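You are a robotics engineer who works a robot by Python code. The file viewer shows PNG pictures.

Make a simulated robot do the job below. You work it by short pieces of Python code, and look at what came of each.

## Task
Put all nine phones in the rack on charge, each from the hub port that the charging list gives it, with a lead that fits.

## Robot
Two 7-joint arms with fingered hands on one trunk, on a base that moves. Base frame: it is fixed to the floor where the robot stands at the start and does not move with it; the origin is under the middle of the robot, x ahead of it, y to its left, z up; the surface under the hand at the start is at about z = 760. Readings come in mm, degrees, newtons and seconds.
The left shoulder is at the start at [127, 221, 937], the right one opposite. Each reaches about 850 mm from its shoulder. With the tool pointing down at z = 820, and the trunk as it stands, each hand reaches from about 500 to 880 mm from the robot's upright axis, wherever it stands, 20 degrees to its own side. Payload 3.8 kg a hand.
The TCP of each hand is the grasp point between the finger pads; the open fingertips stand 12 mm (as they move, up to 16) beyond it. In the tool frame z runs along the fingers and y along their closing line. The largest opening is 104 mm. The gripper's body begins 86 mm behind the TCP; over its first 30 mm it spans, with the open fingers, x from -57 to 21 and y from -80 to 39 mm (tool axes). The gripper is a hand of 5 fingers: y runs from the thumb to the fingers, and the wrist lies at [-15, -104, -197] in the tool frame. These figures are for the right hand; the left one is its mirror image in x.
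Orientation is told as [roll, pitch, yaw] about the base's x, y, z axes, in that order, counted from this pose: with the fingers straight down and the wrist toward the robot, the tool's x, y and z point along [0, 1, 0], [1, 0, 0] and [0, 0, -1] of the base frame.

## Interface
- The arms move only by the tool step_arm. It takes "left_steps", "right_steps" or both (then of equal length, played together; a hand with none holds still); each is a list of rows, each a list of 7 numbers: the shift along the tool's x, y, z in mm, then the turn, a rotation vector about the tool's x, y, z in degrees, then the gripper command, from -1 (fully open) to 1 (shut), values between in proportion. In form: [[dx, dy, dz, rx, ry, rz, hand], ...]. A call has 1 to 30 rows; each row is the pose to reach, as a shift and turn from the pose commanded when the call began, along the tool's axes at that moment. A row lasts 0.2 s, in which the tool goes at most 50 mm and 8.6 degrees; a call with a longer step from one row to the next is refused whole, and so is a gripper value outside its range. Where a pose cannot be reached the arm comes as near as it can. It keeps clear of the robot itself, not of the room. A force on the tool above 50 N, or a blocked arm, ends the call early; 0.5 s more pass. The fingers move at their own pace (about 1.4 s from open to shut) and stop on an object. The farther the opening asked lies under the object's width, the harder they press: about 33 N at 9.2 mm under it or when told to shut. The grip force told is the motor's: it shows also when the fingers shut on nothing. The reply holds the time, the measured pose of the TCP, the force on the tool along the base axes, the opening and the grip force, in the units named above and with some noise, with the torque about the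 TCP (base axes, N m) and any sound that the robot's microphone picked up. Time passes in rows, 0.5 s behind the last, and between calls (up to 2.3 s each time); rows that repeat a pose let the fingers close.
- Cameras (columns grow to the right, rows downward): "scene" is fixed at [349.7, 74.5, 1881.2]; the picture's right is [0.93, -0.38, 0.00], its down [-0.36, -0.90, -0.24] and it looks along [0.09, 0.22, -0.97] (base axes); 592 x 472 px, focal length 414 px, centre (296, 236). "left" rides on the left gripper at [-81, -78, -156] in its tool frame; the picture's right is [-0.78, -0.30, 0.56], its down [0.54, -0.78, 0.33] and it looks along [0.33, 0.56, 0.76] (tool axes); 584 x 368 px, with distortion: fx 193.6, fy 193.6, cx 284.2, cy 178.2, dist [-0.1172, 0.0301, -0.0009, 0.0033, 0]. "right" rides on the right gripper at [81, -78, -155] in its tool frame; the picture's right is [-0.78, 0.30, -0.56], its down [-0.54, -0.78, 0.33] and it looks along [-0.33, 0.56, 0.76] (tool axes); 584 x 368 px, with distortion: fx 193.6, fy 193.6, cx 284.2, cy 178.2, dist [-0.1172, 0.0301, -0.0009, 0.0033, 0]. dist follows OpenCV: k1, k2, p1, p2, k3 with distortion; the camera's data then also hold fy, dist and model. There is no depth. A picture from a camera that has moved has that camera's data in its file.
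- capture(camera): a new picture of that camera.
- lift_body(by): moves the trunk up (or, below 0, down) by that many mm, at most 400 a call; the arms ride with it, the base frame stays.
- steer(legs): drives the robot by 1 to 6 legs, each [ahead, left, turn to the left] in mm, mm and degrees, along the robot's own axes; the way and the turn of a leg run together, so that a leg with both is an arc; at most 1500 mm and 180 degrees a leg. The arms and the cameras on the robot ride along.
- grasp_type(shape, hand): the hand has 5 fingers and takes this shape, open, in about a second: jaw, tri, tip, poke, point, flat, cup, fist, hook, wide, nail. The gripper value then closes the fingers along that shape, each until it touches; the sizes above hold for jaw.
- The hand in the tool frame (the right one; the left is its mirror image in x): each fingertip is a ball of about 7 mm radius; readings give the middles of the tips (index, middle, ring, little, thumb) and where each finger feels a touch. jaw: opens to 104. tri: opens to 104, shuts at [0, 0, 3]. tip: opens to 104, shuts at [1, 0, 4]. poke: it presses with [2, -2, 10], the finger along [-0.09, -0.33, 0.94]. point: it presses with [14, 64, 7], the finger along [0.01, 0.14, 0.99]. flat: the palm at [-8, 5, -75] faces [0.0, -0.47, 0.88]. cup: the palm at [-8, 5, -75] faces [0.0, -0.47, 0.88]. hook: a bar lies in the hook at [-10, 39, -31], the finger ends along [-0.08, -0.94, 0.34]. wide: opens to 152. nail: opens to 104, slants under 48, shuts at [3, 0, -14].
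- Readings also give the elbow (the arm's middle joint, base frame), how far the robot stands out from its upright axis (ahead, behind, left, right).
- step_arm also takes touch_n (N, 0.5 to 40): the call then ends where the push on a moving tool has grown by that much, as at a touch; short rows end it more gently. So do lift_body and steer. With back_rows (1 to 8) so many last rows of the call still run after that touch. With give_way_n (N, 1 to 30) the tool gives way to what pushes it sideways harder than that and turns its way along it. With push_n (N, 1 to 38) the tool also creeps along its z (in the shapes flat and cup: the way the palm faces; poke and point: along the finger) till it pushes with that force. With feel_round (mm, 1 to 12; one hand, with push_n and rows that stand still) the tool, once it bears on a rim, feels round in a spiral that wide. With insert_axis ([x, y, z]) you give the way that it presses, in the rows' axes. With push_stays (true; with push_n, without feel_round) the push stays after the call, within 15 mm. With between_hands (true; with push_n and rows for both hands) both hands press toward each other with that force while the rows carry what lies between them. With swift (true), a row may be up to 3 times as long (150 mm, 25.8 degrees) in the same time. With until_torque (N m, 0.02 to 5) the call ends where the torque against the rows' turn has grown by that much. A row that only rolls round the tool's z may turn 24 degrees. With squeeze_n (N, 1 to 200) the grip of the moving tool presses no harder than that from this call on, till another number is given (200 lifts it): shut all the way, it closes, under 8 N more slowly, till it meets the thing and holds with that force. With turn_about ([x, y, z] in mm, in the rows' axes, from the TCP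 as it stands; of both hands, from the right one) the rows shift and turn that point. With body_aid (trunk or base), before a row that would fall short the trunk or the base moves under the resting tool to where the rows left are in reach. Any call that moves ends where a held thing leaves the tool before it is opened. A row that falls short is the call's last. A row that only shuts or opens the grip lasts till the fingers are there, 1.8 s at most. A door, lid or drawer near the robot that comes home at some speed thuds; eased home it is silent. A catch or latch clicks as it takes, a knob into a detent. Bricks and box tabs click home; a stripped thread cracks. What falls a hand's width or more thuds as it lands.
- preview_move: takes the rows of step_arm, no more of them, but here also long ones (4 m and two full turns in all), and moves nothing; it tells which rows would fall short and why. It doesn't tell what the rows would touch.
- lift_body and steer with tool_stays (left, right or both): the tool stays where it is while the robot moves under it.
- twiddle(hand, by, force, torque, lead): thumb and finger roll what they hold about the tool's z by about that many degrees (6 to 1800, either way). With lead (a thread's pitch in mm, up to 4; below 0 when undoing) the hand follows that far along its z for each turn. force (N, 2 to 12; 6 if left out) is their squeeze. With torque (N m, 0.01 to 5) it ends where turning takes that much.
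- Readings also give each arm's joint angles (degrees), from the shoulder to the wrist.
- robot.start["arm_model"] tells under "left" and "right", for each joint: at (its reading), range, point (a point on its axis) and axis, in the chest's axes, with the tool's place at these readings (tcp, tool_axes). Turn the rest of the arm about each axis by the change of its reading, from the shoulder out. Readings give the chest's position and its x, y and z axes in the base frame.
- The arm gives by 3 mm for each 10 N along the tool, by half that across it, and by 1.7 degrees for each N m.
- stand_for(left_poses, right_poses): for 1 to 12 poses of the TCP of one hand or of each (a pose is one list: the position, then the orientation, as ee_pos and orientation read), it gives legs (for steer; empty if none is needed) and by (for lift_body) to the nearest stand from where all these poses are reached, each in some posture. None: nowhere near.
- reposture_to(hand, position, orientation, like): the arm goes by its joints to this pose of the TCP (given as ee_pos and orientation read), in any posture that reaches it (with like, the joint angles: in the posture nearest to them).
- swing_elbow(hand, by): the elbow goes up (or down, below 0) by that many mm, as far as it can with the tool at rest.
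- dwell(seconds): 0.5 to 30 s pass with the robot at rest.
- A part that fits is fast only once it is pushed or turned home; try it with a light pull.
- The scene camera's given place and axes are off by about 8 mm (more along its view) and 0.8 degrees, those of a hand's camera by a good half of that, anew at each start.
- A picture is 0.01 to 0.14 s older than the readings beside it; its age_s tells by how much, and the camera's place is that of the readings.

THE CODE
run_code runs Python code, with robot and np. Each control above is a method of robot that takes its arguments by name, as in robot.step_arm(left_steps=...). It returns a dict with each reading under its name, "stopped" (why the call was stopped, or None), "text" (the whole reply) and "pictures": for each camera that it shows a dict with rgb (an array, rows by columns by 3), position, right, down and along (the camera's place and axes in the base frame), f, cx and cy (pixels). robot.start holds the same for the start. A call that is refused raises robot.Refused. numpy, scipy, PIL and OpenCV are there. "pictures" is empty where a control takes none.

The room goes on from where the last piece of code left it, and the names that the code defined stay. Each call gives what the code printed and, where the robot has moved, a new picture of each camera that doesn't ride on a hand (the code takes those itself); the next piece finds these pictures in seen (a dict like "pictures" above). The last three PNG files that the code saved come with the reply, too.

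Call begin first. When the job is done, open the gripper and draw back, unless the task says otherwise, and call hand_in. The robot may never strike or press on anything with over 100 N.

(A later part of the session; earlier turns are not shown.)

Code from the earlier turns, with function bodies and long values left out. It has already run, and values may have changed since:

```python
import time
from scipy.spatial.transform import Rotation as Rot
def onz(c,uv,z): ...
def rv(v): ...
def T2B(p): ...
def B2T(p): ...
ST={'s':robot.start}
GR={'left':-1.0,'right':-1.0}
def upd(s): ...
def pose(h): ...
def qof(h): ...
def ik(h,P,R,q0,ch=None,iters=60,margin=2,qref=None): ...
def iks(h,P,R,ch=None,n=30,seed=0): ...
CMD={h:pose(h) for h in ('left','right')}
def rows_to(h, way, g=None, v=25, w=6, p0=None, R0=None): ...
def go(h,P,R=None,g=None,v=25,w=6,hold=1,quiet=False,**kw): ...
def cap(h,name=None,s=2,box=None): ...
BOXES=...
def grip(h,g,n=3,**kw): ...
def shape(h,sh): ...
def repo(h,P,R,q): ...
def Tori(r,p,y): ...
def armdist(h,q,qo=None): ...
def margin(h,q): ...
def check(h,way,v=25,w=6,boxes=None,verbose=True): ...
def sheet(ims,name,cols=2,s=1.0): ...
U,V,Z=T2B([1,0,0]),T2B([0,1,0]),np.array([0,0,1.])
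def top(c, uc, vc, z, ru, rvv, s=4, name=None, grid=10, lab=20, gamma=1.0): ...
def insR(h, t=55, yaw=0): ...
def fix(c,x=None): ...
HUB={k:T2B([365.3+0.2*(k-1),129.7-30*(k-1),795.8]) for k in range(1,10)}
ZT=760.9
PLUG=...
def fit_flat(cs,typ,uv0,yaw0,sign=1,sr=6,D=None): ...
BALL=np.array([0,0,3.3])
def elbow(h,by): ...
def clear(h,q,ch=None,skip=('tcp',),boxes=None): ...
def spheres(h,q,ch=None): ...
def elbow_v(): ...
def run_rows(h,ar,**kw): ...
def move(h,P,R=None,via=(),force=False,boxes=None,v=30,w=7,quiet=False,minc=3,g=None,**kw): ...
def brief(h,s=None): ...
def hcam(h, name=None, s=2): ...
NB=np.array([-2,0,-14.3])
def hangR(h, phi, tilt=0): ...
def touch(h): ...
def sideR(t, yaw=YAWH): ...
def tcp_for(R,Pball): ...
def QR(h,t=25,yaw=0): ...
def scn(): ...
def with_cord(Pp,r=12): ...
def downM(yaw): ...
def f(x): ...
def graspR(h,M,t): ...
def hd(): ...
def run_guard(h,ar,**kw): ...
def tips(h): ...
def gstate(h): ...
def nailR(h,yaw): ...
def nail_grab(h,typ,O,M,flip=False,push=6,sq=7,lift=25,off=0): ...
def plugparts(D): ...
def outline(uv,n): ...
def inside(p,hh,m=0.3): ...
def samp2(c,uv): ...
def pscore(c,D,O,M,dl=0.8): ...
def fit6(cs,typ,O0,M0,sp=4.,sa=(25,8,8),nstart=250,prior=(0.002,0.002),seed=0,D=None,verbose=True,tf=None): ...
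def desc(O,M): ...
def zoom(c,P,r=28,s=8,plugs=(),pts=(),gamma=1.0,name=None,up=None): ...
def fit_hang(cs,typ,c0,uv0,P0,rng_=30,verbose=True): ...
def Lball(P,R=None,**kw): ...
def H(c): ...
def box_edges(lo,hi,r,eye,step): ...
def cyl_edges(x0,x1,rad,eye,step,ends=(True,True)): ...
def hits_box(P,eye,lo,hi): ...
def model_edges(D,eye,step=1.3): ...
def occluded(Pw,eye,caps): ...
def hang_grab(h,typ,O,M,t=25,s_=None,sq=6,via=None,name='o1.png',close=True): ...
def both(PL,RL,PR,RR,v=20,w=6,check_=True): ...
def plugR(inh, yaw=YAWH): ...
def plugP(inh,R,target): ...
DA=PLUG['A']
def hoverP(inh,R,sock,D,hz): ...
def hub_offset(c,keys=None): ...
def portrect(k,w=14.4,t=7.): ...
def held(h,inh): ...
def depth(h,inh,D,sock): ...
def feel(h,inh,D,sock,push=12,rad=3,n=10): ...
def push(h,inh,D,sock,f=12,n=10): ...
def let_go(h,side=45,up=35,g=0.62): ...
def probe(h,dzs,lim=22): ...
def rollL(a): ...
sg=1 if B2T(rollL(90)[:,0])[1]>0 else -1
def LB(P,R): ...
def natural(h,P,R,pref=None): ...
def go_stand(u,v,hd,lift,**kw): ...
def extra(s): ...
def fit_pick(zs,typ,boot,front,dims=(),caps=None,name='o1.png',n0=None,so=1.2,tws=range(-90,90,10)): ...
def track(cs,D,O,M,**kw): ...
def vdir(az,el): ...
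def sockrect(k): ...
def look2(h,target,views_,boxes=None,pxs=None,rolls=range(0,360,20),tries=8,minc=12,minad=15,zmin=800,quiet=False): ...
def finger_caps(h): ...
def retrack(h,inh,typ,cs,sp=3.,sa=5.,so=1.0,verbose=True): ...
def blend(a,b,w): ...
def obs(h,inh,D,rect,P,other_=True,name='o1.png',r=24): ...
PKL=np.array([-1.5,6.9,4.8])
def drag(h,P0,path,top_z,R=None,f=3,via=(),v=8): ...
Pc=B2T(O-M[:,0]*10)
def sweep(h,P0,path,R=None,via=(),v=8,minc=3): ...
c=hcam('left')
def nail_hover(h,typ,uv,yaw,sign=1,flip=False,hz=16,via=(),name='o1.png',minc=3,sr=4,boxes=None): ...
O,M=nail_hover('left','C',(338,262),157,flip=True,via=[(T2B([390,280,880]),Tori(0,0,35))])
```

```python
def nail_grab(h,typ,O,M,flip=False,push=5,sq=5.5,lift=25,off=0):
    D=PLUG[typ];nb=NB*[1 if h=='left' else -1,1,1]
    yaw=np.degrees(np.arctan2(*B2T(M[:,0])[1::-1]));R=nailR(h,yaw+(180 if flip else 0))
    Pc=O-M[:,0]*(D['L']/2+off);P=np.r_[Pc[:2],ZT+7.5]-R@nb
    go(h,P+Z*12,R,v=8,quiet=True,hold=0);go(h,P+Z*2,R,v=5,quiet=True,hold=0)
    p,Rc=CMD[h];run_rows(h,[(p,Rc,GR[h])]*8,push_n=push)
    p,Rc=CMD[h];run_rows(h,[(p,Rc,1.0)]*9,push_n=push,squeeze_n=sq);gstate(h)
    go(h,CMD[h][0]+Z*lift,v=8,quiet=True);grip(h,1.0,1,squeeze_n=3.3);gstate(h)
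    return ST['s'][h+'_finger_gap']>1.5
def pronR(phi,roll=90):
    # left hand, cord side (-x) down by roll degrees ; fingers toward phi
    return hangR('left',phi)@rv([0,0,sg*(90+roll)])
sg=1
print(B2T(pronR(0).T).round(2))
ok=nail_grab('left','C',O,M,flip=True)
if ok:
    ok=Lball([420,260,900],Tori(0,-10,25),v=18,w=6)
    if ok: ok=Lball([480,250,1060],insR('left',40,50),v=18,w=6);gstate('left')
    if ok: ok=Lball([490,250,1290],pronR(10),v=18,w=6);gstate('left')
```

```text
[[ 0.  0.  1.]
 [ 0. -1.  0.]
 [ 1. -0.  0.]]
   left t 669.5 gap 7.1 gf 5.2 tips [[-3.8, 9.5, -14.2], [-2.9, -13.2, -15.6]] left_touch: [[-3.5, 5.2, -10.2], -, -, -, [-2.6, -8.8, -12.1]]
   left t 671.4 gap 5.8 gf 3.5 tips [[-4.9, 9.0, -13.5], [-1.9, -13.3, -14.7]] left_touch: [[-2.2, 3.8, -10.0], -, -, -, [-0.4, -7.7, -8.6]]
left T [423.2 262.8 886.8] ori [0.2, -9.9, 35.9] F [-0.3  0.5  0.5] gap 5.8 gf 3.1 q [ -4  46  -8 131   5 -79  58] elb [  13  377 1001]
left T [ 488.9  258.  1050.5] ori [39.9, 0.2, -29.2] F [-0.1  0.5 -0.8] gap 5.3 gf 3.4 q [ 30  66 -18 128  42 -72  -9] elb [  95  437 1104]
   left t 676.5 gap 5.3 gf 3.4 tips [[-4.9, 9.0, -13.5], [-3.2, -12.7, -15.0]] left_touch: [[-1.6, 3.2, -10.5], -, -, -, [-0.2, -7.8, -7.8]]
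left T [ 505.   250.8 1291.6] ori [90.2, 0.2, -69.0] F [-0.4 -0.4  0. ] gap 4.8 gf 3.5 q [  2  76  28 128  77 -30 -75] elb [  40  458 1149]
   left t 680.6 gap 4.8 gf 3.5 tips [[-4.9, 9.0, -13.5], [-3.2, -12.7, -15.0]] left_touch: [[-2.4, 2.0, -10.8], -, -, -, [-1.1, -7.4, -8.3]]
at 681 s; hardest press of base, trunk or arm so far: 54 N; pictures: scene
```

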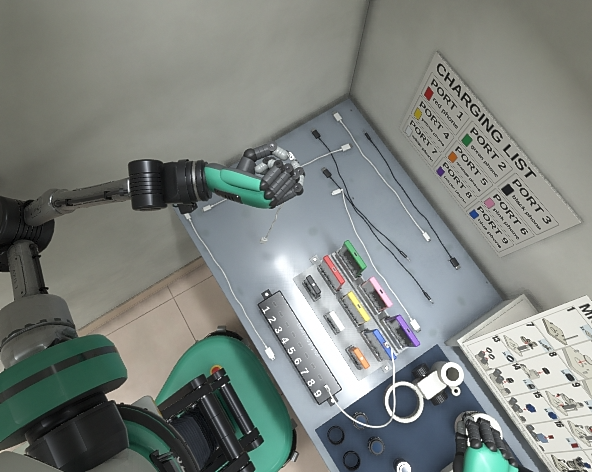

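```python
RP=hangR('right',60)
pb=pose('left')[0]+pose('left')[1]@NB;Pc=np.r_[pb[:2],1130]
grip('right',-0.3,1)
move('right',Pc-RP[:,2]*170+Z*10,RP,via=[(T2B([470,-100,1130]),Tori(40,-40,20))])
move('right',Pc-RP[:,2]*60,RP)
ca=hcam('right');cl=hcam('left')
a=top(ca,490,250,1130,80,80,3.5,grid=20);b=top(cl,490,250,1130,80,80,3.5,grid=20);sheet([a,b],'o1.png')
```

```text
right T [ 404.8  100.4 1137.8] ori [89.7, 0.2, -19.4] F [ 0.2 -1.4  0.1] gap 68.2 gf 0.0 q [ 15  -1 -54 127 -38 -55 124] elb [  83 -242  922]
right T [ 462.9  198.1 1129.3] ori [90.3, 0.0, -19.4] F [-0.9  0.2  0.5] gap 68.2 gf 0.0 q [ 42  -6 -65 100 -38 -60 149] elb [ 201 -215  985]
at 692 s; hardest press of base, trunk or arm so far: 54 N; pictures: scene, o1.png
```

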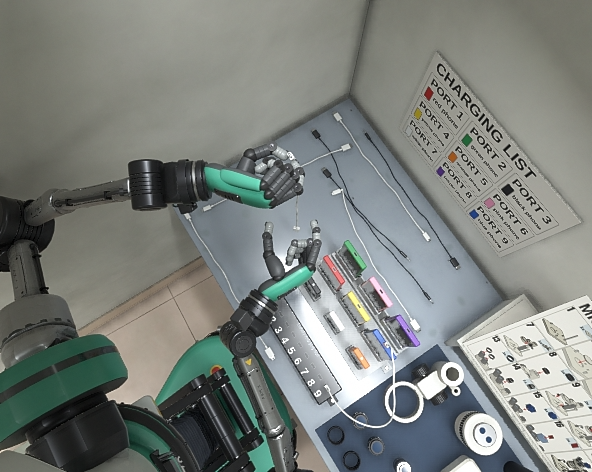

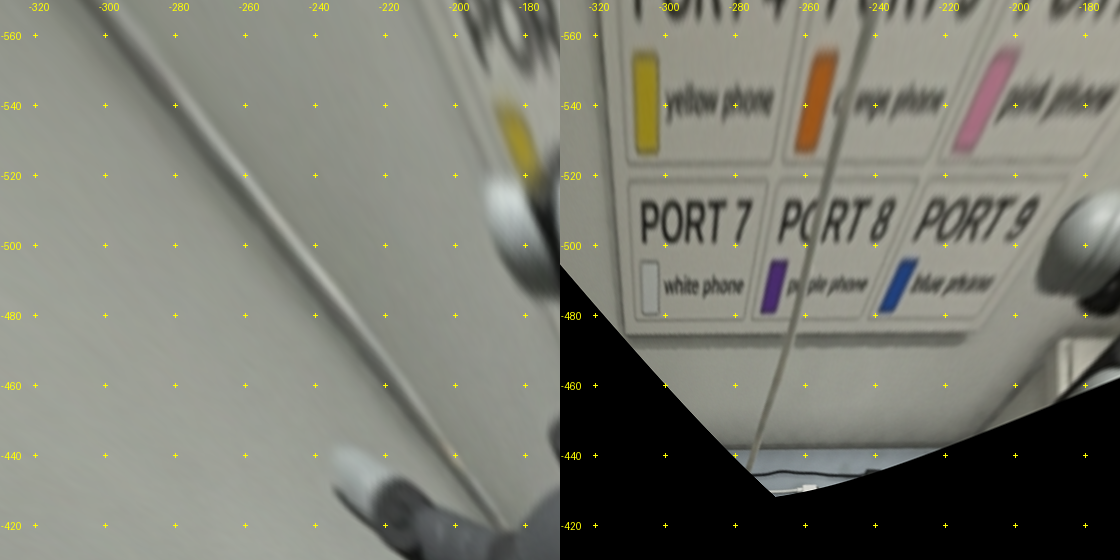

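```python
Pc=T2B([512,255,1130])
move('right',Pc+RP[:,2]*17,RP,v=12,quiet=True);grip('right',1.0,6,squeeze_n=3)
c=hcam('right');i1=zoom(c,Pc,50,5,gamma=.8,name='o1.png');gstate('right');gstate('left')
```

```text
right t 698.4 gap 0.0 gf 3.4 tips [[2.1, 4.3, 3.7], [0.8, -6.8, 3.0]] None
   left t 698.4 gap 4.8 gf 3.4 tips [[-4.9, 9.0, -13.5], [-3.2, -12.7, -15.0]] left_touch: [[-1.8, 3.8, -10.2], -, -, -, [-0.5, -8.2, -8.2]]
at 698 s; hardest press of base, trunk or arm so far: 54 N; pictures: scene, o1.png
```

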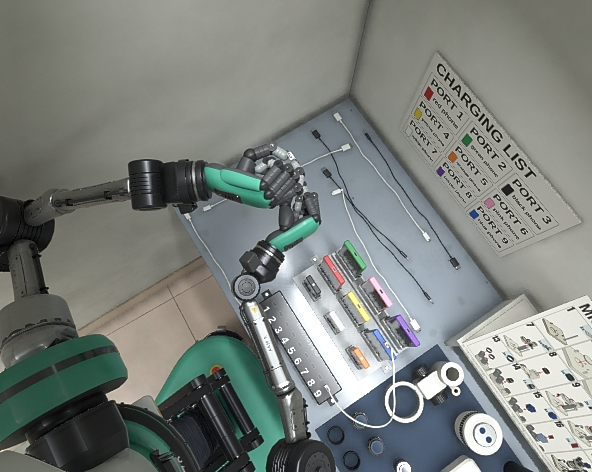

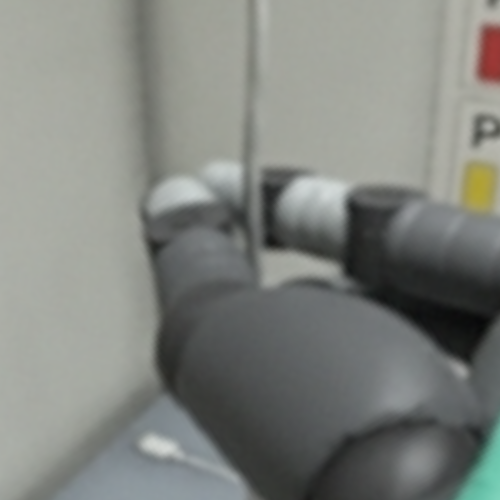

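```python
def drape(tipsT,RP,phi,steps,flip=True):
    Pt=T2B(tipsT);a=RP[:,2]
    for lat,up,roll in steps:
        RLs=pronR(phi,roll);Pb=Pt+a*lat+Z*up
        if not both(Pb-RLs@NB,RLs,Pt,RP,v=16,w=7): return False
    return True
ok=drape([460,170,1140],RP,-30,[(60,125,60),(115,50,15),(110,-40,-30),(50,-105,-75)])
gstate('left')
cl=hcam('left','left.png',1.5)
```

```text
left T [ 504.4  214.9 1264.4] ori [90.1, -29.8, -109.5] F [-0.5 -0.2 -0.6] gap 4.8 gf 2.7 q [  26   49   11  104  138  -55 -121] elb [ 111  397 1043]
right T [ 457.8  171.3 1140.7] ori [89.7, -0.3, -19.9] F [-0.8 -0.4 -0.7] gap 0.0 gf 2.3 q [ 59   4 -76 107 -26 -71 161] elb [ 259 -265 1041]
  hands apart 139 max 157
left T [ 529.9  262.8 1192.5] ori [88.7, -74.7, -108.2] F [-0.5 -0.   0.2] gap 4.8 gf 2.9 q [  15   29   19  101  140  -45 -102] elb [ 89 320 968]
right T [ 461.1  169.7 1138. ] ori [90.2, 0.2, -19.4] F [-0.  -0.7 -0.4] gap 0.0 gf 3.4 q [ 59   5 -76 106 -27 -70 162] elb [ 257 -267 1037]
  hands apart 128 max 134
left T [ 527.7  259.8 1098.8] ori [-90.4, -60.0, 70.8] F [-1.2 -0.7 -0.1] gap 4.8 gf 3.2 q [  2  12  19 109 138 -24 -79] elb [ 31 239 924]
right T [ 461.6  170.1 1138.2] ori [90.2, 0.2, -19.4] F [0.6 0.3 0. ] gap 0.0 gf 3.3 q [ 59   5 -76 106 -27 -70 162] elb [ 260 -268 1040]
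  hands apart 118 max 122
left T [ 498.1  205.5 1033.2] ori [-89.8, -14.7, 70.6] F [-0.1 -1.   2.7] gap 4.8 gf 3.4 q [-14  12   4 125 140  13 -51] elb [-49 238 926]
right T [ 461.8  170.6 1140.5] ori [90.2, 0.2, -19.4] F [ 0.5  0.4 -3.1] gap 0.0 gf 3.6 q [ 59   5 -76 106 -26 -70 161] elb [ 260 -269 1041]
  hands apart 119 max 119
   left t 710.0 gap 4.8 gf 3.4 tips [[-4.1, 9.0, -13.2], [-3.3, -13.4, -14.9]] left_touch: [[-2.7, 2.8, -9.9], -, -, -, [0.1, -8.5, -8.1]]
at 710 s; hardest press of base, trunk or arm so far: 54 N; pictures: scene, left.png
```

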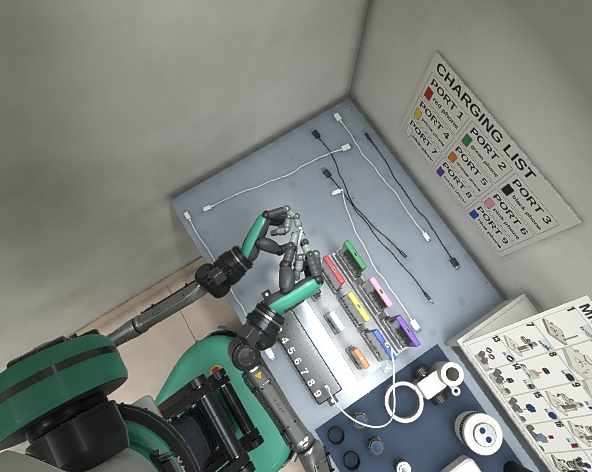

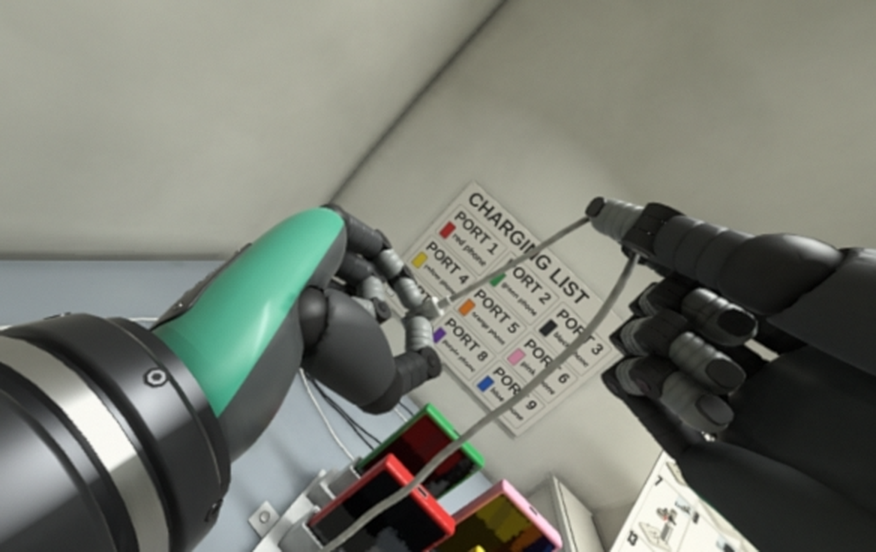

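```python
go('left',CMD['left'][0]+Z*6-RP[:,2]*15,v=5)
grip('left',0.4,2)
p,Rc=CMD['left'];move('left',p-Rc[:,2]*35+RP[:,2]*30,v=10,quiet=True)
move('left',T2B([470,300,1030]),quiet=True)
shape('left','tip');grip('left',0.45,1)
natural('left',T2B([450,300,980]),Tori(0,-10,-15))
upd(robot.dwell(seconds=2))
ca=hcam('left','left.png',1.5);gstate('right')
```

```text
left T [ 491.1  192.8 1039.2] ori [-90.2, -14.5, 70.8] F [ 1.1 -0.2 -0.7] gap 4.8 gf 3.3 q [-15  12   2 127 136  15 -48] elb [-54 232 928]
  natural [ 22. 102. -32. 121.  74. -27.  24.] (21, 'elbow-lwall') 3
   right t 721.7 gap 0.0 gf 3.1 tips [[1.8, 2.3, 3.8], [-1.2, -7.2, 3.3]] None
at 722 s; hardest press of base, trunk or arm so far: 54 N; pictures: scene, left.png
```

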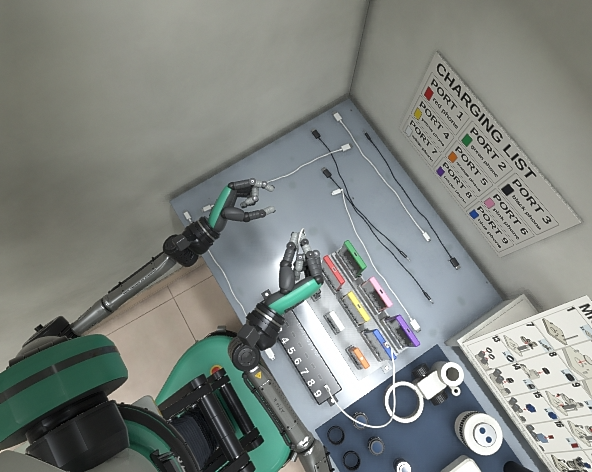

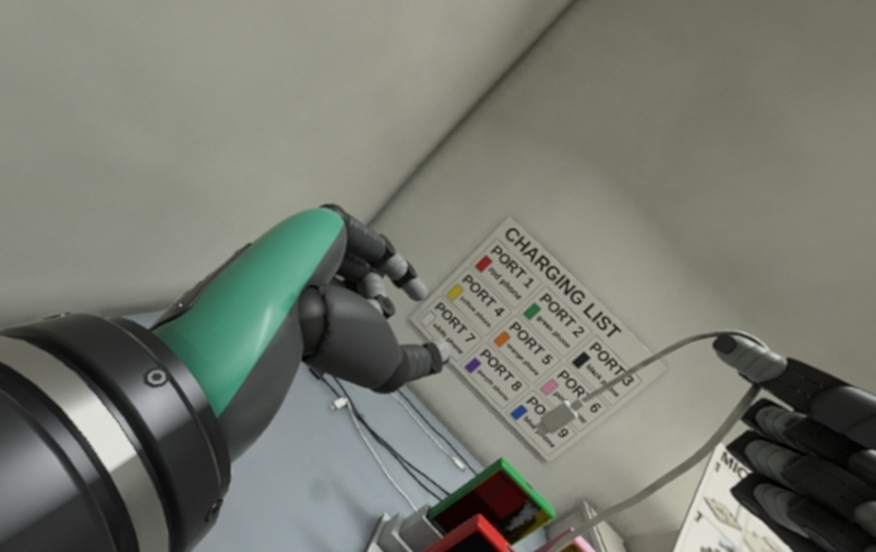

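```python
def natural(h,P,R,pref=None,boxes=None,minad=15):
    pref=np.array(pref if pref is not None else [35,35,-25,105,30,-65,20],float)
    c=[x[1] for x in iks(h,P,R,n=25)]+[ik(h,P,R,pref,iters=100)[0]]
    c=[q for q in c if ik(h,P,R,q,iters=1)[1]<1];q0=qof(h);out=[]
    for q in c:
        path=[q0+(q-q0)*t for t in np.linspace(0,1,12)]
        cl=min(clear(h,x,skip=(),boxes=boxes) for x in path);ad=min(armdist(h,x) for x in path)
        if cl[0]>10 and ad>minad: out.append((np.abs(q-pref).sum()-3*min(margin(h,q),20),q,cl,ad))
    out.sort(key=lambda a:a[0])
    for o in out[:3]:
        try: return repo(h,P,R,o[1])
        except robot.Refused as e: print(e)
    print('  natural: none',len(c),len(out))
move('right',T2B([440,170,1210]),v=12)
r_=natural('left',T2B([500,340,1000]),Tori(-15,-25,5))
sc=fix(cap('scene'));ca=hcam('left','left.png',1.5)
```

```text
right T [ 441.   169.7 1208. ] ori [90.2, 0.2, -19.4] F [0.1 0.6 0.1] gap 0.0 gf 2.8 q [ 64   2 -71 112 -19 -77 154] elb [ 270 -251 1062]
left T [500.2 339.1 999.2] ori [-15.1, -25.0, 15.5] F [ 0.9 -0.1 -0.4] gap 28.5 gf 0.0 q [ -8  51  22 115  58 -46  14] elb [   6  406 1030]
at 727 s; hardest press of base, trunk or arm so far: 54 N; pictures: scene, left.png
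```

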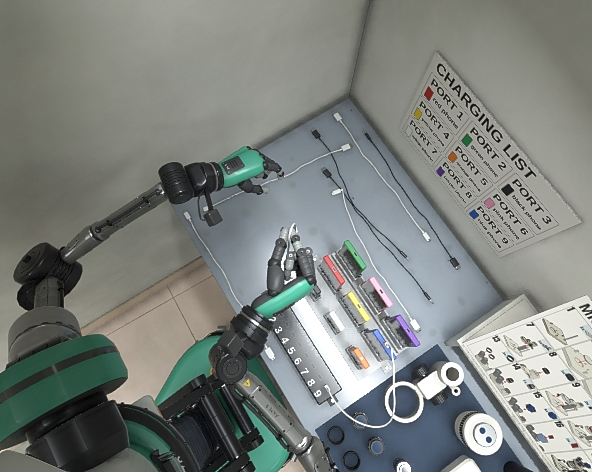

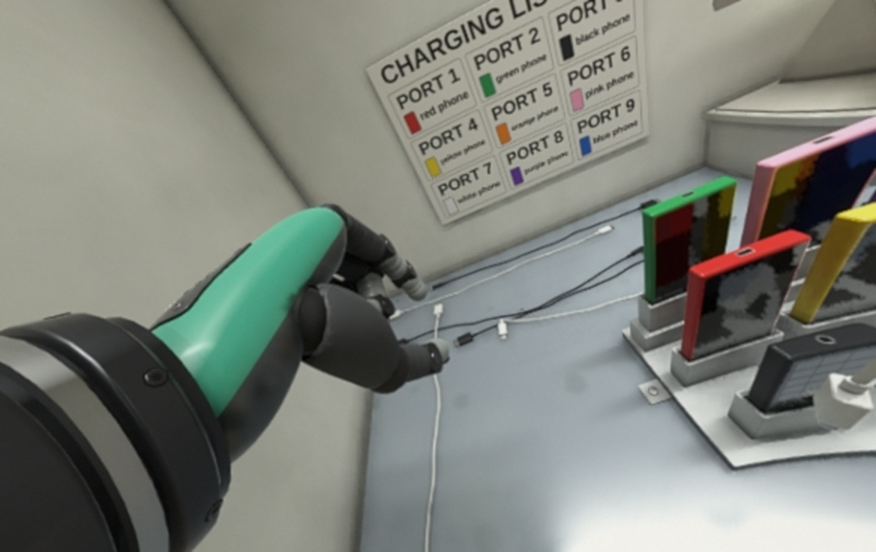

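```python
def two_views(h,Pp,azs=((-80,-60,-100),(-10,-25,5)),el=40,dist=125,top=300,r=35,extra_=None,name='o1.png'):
    bx=dict(BOXES);t=B2T(Pp);bx['cord']=(t-[18,18,25],t+[18,18,top])
    if extra_: bx.update(extra_)
    cs=[]
    for al in azs:
        c_=look2(h,Pp,[(a,e,d) for d in (dist,dist+25) for e in (el,el+12) for a in al],boxes=bx,quiet=True,minc=10)
        if c_ is not None: cs.append(c_)
    zs=[zoom(c_,Pp,r,8) for c_ in cs];sheet(zs,name);return zs
Pp=onz(ca,(843/1.5,400/1.5),925);print(B2T(Pp))
t0=time.time();zs=two_views('left',Pp);print(time.time()-t0)
```

```text
[423.1955479  162.70501686 925.        ]
   view (-80, 40, 125, (480, 200))
   view (-10, 40, 125, (390, 160))
16.68786096572876
at 731 s; hardest press of base, trunk or arm so far: 54 N; pictures: scene, o1.png
```

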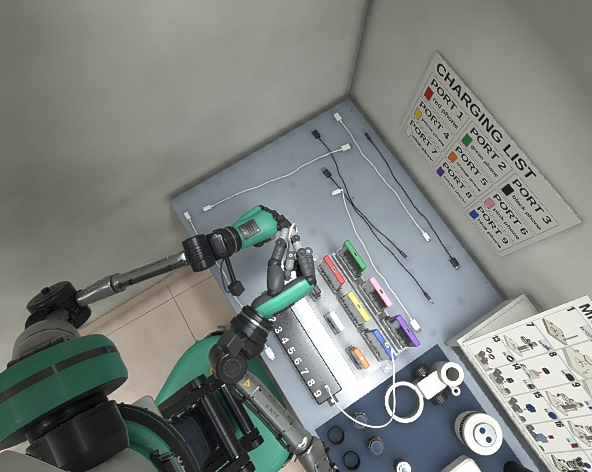

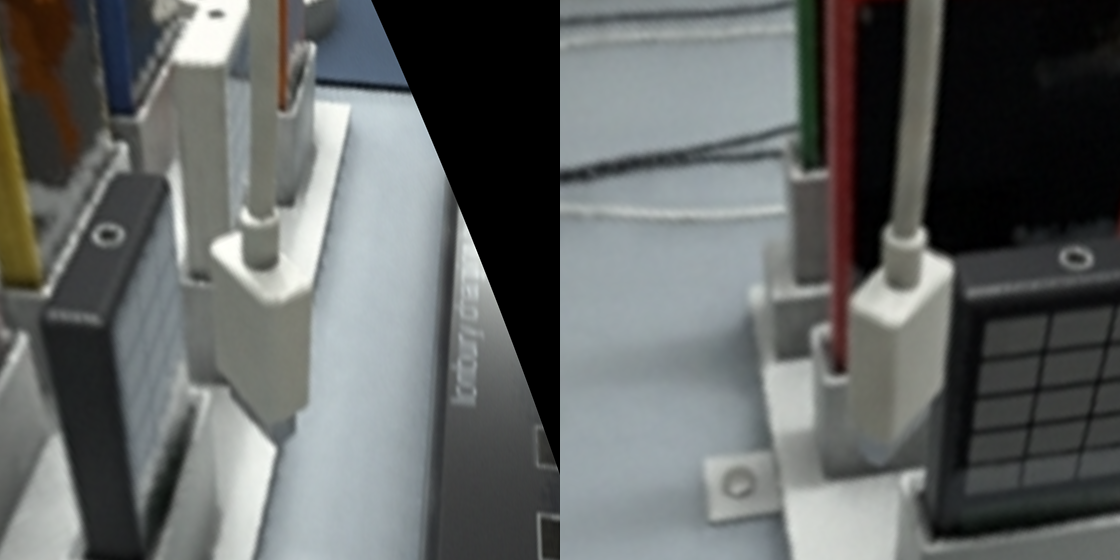

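```python
O,M=fit_pick(zs,'A',[(261,217),(345,237)],[(262,395),(338,405)])
```

```text
length 33.1 model 31.7
  q [5.01, 5.01, 5.01, 5.0]
  track inl 0.62 offs [0.4 1. ] moved 0.0 [ 0.1 -0.1 -0. ] {}
  plug O [428.1 152.5 894.6] axis [ 0.003 -0.002 -1.   ] normal yaw 44.8
at 731 s; hardest press of base, trunk or arm so far: 54 N; pictures: o1.png
```

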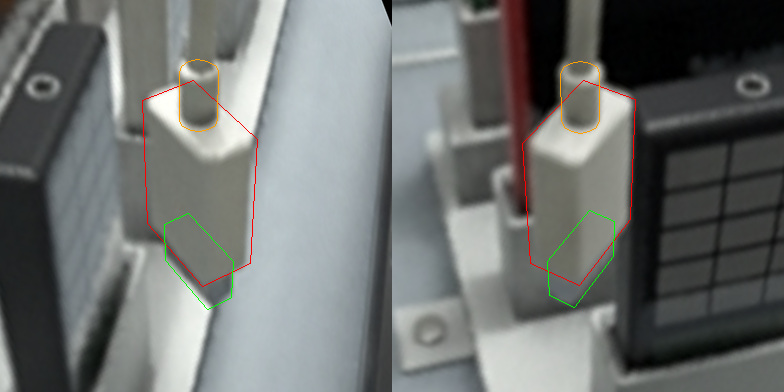

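```python
def hang_grab(h,typ,O,M,t=22,s_=None,sq=7,name='o1.png',close=True,boxes=None):
    D=PLUG[typ];s_=s_ or D['L']*0.62;sg=1 if h=='right' else -1
    Rg=graspR(h,M,t);Pb=O-M[:,0]*s_;w=M[:,1]*sg;Pt=tcp_for(Rg,Pb)
    if abs(GR[h]-0.45)>.03: grip(h,0.45,1)
    p0,R0=CMD[h];bx=with_cord(O+Z*25,3);bx['cord'][1][2]=B2T(O)[2]+110
    if boxes: bx.update(boxes)
    Rm=Rot.from_matrix([R0,Rg]).mean().as_matrix();done=False
    for via in ([(Pt-w*65+Z*15,Rg)],[((p0+Pt)/2-w*70+Z*30,Rm),(Pt-w*65+Z*15,Rg)],[((p0+Pt)/2+V*sg*-90+Z*20,Rm),(Pt-w*65+Z*15,Rg)],[(p0+V*sg*-60,R0),(Pt+V*sg*-110,Rg),(Pt-w*55,Rg)]):
        ok,cl,ad=check(h,via+[(Pt-w*24,Rg)],30,7,bx,verbose=False)
        if ok and cl[0]>=0 and ad>=5: done=True;break
    if not done: print('  NO GRASP PATH');check(h,via+[(Pt-w*24,Rg)],30,7,bx);return None
    move(h,Pt-w*24,Rg,via=via,force=True,quiet=True)
    upd(robot.dwell(seconds=0.5))
    c=hcam(h);O2,M2,Os,_=track([c],D,O,M,sp=1.5,sa=1.0,so=0.01,iters=(2.5,1.5,1.))
    i1=zoom(c,Pb,30,6,[(D,O2,M2)],up=Rg[:,1]);dO=O2-O
    move(h,Pt+dO,Rg,v=8,force=True,quiet=True)
    p,Rr=pose(h);e=Pt+dO-p
    if np.linalg.norm(e)>1.0: go(h,CMD[h][0]+e,quiet=True)
    p,Rr=pose(h);inh=(Rr.T@(O2-p),Rr.T@M2)
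    if close:
        grip(h,0.72,1);grip(h,1.0,4,squeeze_n=sq);gstate(h)
        ys=[]
        for k in range(3):
            s=upd(robot.dwell(seconds=0.5));t_=tch(h)
            if t_ is not None: ys.append(t_[:,1].mean())
        if ys:
            yb=(inh[0]-inh[1][:,0]*s_)[1];inh=(inh[0]+[0,np.mean(ys)-yb,0],inh[1])
    c=hcam(h);sheet([i1,zoom(c,Pb,30,6,[(D,*held(h,inh))],up=Rg[:,1])],name);print('  inh',inh[0].round(1),'ball along axis',round(float((inh[0]-BALL)@inh[1][:,0]),1),'across',round(float((inh[0]-BALL)@inh[1][:,1]),1))
    return inh
def tch(h):
    t=touch(h)
    if t is None: return None
    v=eval(t.split(':',1)[1].replace('-,','None,').replace('-]','None]'))
    if v[0] is None or v[4] is None: return None
    return np.array([v[0],v[4]],float)
inhA=hang_grab('left','A',O,M,t=20,s_=15);brief('left')
```

```text
track inl 0.53 offs [0.] moved 1.8 [-0.3 -0.7 -0.7] {}
   left t 737.7 gap 4.4 gf 7.2 tips [[-0.8, 9.1, 3.8], [0.6, -8.8, 3.1]] left_touch: [[-0.6, 4.7, 4.4], -, -, -, [-0.8, -3.7, 3.7]]
  inh [ 5.6  0.2 17.3] ball along axis 15.1 across 0.7
left T [428.  151.2 912.8] ori [-20.0, 0.0, 55.2] F [-0.1 -0.1 -0.2] gap 1.8 gf 7.1 q [  2  12 -11 133 -12 -93  63] elb [ 33 226 919]
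at 739 s; hardest press of base, trunk or arm so far: 54 N; pictures: scene, o1.png
```

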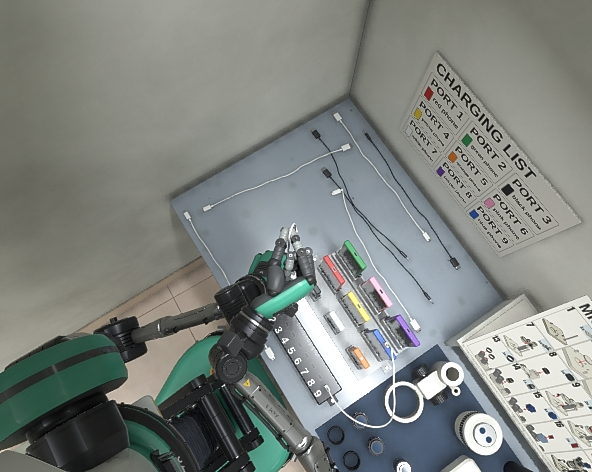

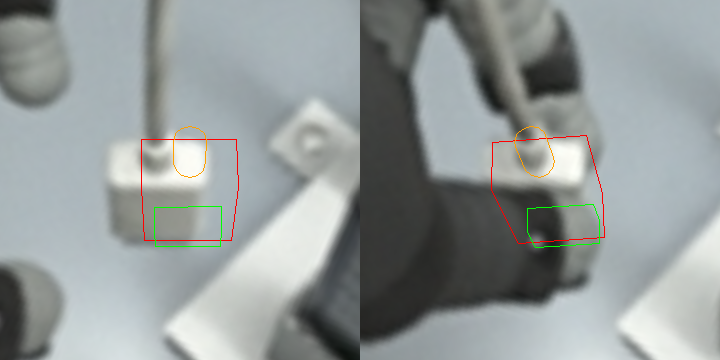

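```python
def avgcap(h,n=4):
    cs=[hcam(h) for k in range(n)];d=dict(cs[0]['raw']);d['rgb']=np.mean([np.asarray(c['rgb'],np.float32) for c in cs],0).round().astype(np.uint8)
    d.pop('fi',None);d.pop('g',None);return H(d)
c=avgcap('left')
inh2,Os,M2=retrack('left',inhA,'A',[c],sp=2,sa=4,so=0.01);print(inh2[0].round(1),inh2[1].round(2))
p,Rr=pose('left')
sheet([zoom(c,p,22,12,up=Rr[:,1],gamma=.9),zoom(c,p,22,12,[(DA,Os[0],M2)],up=Rr[:,1],gamma=.9)],'o1.png')
```

```text
track inl 0.69 offs [0.] moved 3.5 [ 1.5 -0.1  5.8] {}
[ 8.8  0.6 15.9] [[ 0.42  0.91 -0.02]
 [ 0.02  0.02  1.  ]
 [ 0.91 -0.42 -0.01]]
at 739 s; hardest press of base, trunk or arm so far: 54 N; pictures: o1.png
```

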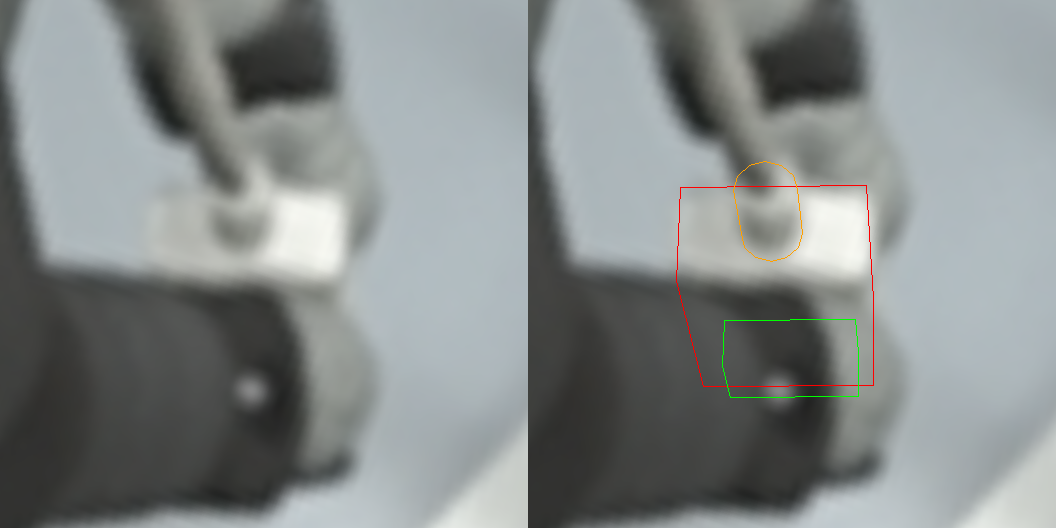

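```python
def retilt(inh,D,rot):
    top_=inh[0]-inh[1][:,0]*D['L'];M=inh[1]@rv(rot);return (top_+M[:,0]*D['L'],M)
inhA=retilt(inh2,DA,[0,0,-3.5]);print(inhA[0].round(1),inhA[1].round(2))
go('left',CMD['left'][0]+Z*40,v=15,quiet=True)
go_stand(-100,-52,0,250)
RL=plugR(inhA);RP=hangR('right',75)
ok=both(T2B([350,90,940]),RL,T2B([360,20,1170]),RP,v=18)
if ok: ok=both(hoverP(inhA,RL,HUB[8],DA,70),RL,T2B([315,-165,1090]),RP,v=18)
if ok: ok=both(hoverP(inhA,RL,HUB[8],DA,10),RL,T2B([315,-170,1045]),RP,v=12)
c=hcam('left');print(hub_offset(c));O,M=held('left',inhA)
zoom(c,HUB[8]+Z*10,45,7,[(DA,O,M)],[portrect(k) for k in (6,7,8)],gamma=.7,name='o1.png');gstate('left')
```

```text
[ 7.5  0.5 16.5] [[ 0.36  0.93 -0.02]
 [ 0.01  0.02  1.  ]
 [ 0.93 -0.36 -0.01]]
  stand now [-99.4 -53.    0.1 250. ] [482.0, 392.0, 354.0, 344.0] [-95.0, -71.5, 1229.0]
  NOT MOVED both 0.0 -11 (100, 'h2-row1')
[(8, [1.46, -0.93]), (9, [1.35, -0.99])]
   left t 743.1 gap 2.8 gf 7.3 tips [[-0.8, 9.1, 3.8], [-0.6, -8.5, 2.7]] left_touch: [[-1.6, 3.9, 4.3], -, -, -, [-0.4, -3.9, 2.9]]
at 743 s; hardest press of base, trunk or arm so far: 54 N; pictures: scene, o1.png
```

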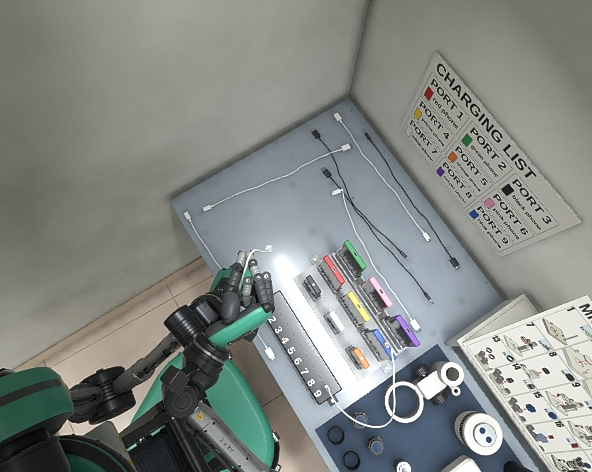

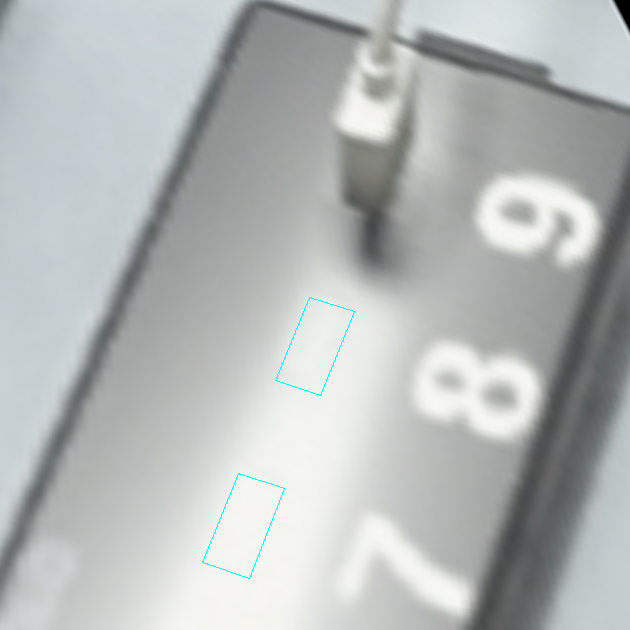

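```python
print(armdist('left',qof('left')));brief('left');brief('right')
go('left',CMD['left'][0]-Z*45,v=15)
ok=both(T2B([360,130,900]),RL,T2B([360,60,1175]),RP,v=18)
if ok: ok=both(hoverP(inhA,RL,HUB[8],DA,70),RL,T2B([315,-165,1100]),RP,v=18)
if ok: ok=both(hoverP(inhA,RL,HUB[8],DA,10),RL,T2B([315,-175,1045]),RP,v=12)
c=hcam('left');print(hub_offset(c));O,M=held('left',inhA)
zoom(c,HUB[8]+Z*10,45,7,[(DA,O,M)],[portrect(k) for k in (6,7,8)],gamma=.7,name='o1.png');gstate('left')
```

```text
-11.460227435609838
left T [348.4 149.7 971.6] ori [-20.4, 0.2, 55.3] F [ 0.5  0.5 -1.1] gap 2.8 gf 7.3 q [  5  -5  -6 135 -21 -96  46] elb [-35 138 938]
right T [ 362.3  167.6 1228. ] ori [90.2, 0.2, -19.3] F [ 0.9 -0.2 -0.1] gap 0.0 gf 3.0 q [ 63   2 -71 111 -19 -76 154] elb [ 186 -255 1086]
left T [347.8 150.3 927.2] ori [-20.4, 0.1, 55.4] F [0.3 0.4 3. ] gap 3.0 gf 7.0 q [  0   6  -9 132 -14 -90  58] elb [-60 201 934]
left T [359.  130.6 900.3] ori [-21.2, 0.8, 11.9] F [-0.5  0.8  0.1] gap 2.9 gf 6.8 q [  3  24  -3 121  32 -76  26] elb [-44 282 958]
right T [ 358.1   58.  1176.3] ori [90.1, -0.1, -4.5] F [ 0.1 -0.8 -0.3] gap 0.0 gf 2.6 q [ 48  32 -61 128  -8 -46 148] elb [ 127 -406 1049]
  hands apart 285 max 298
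  NOT MOVED both 0.0 31 (0, 'h3-arc9')
[(8, [0.1, 0.01]), (9, [-0.01, -0.04])]
   left t 749.0 gap 2.9 gf 6.8 tips [[-0.8, 9.1, 3.8], [-0.6, -8.5, 2.7]] left_touch: [[-1.5, 4.2, 4.1], -, -, -, [-1.0, -4.5, 3.1]]
at 749 s; hardest press of base, trunk or arm so far: 54 N; pictures: scene, o1.png
```

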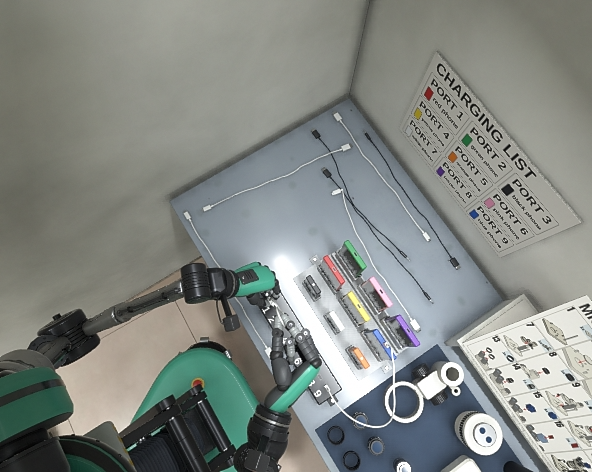

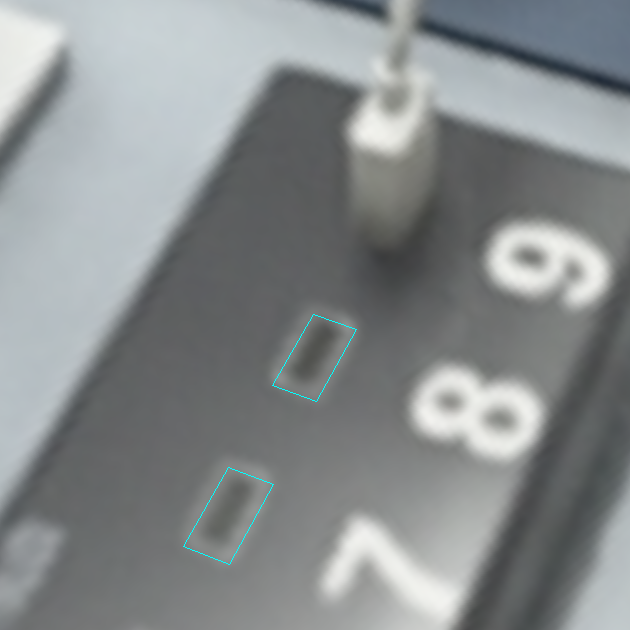

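```python
BOXES['arc9']=([355,-230,800],[530,-112,990])
ok=both(hoverP(inhA,RL,HUB[8],DA,70),RL,T2B([315,-165,1100]),RP,v=18)
if ok: ok=both(hoverP(inhA,RL,HUB[8],DA,10),RL,T2B([315,-175,1045]),RP,v=12)
c=avgcap('left',2);print(hub_offset(c));O,M=held('left',inhA)
zoom(c,HUB[8]+Z*10,45,7,[(DA,O,M)],[portrect(k) for k in (6,7,8)],gamma=.7,name='o1.png');gstate('left');print(depth('left',inhA,DA,HUB[8]))
```

```text
left T [364.9 -80.7 891.4] ori [-21.3, 0.8, 12.0] F [-0.3 -1.  -0.1] gap 0.3 gf 7.1 q [ 20  12 -38 111   7 -77  52] elb [ 33 210 952]
right T [ 315.1 -163.7 1099.1] ori [90.1, -0.1, -4.6] F [ 0.5 -0.9 -0.4] gap 0.0 gf 2.7 q [-20  62  -2 138  -7  -5 150] elb [ -94 -530 1086]
  hands apart 229 max 281
left T [364.6 -80.7 832.3] ori [-21.3, 0.8, 12.0] F [-0.1 -0.5  0.1] gap 2.7 gf 6.7 q [ 16  12 -39 104   5 -67  52] elb [ 18 212 949]
right T [ 315.7 -173.7 1044.5] ori [90.3, 0.0, -4.6] F [-0.7  0.2  0. ] gap 0.0 gf 2.7 q [-22  55  -5 132 -10   3 144] elb [-117 -512 1058]
  hands apart 237 max 238
[]
   left t 755.2 gap 2.7 gf 6.7 tips [[-0.7, 9.3, 3.8], [-0.3, -8.5, 2.5]] left_touch: [[-0.9, 4.2, 3.8], -, -, -, [-1.4, -3.2, 3.2]]
[-1.8  0.6 10.4]
at 755 s; hardest press of base, trunk or arm so far: 54 N; pictures: scene, o1.png
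```

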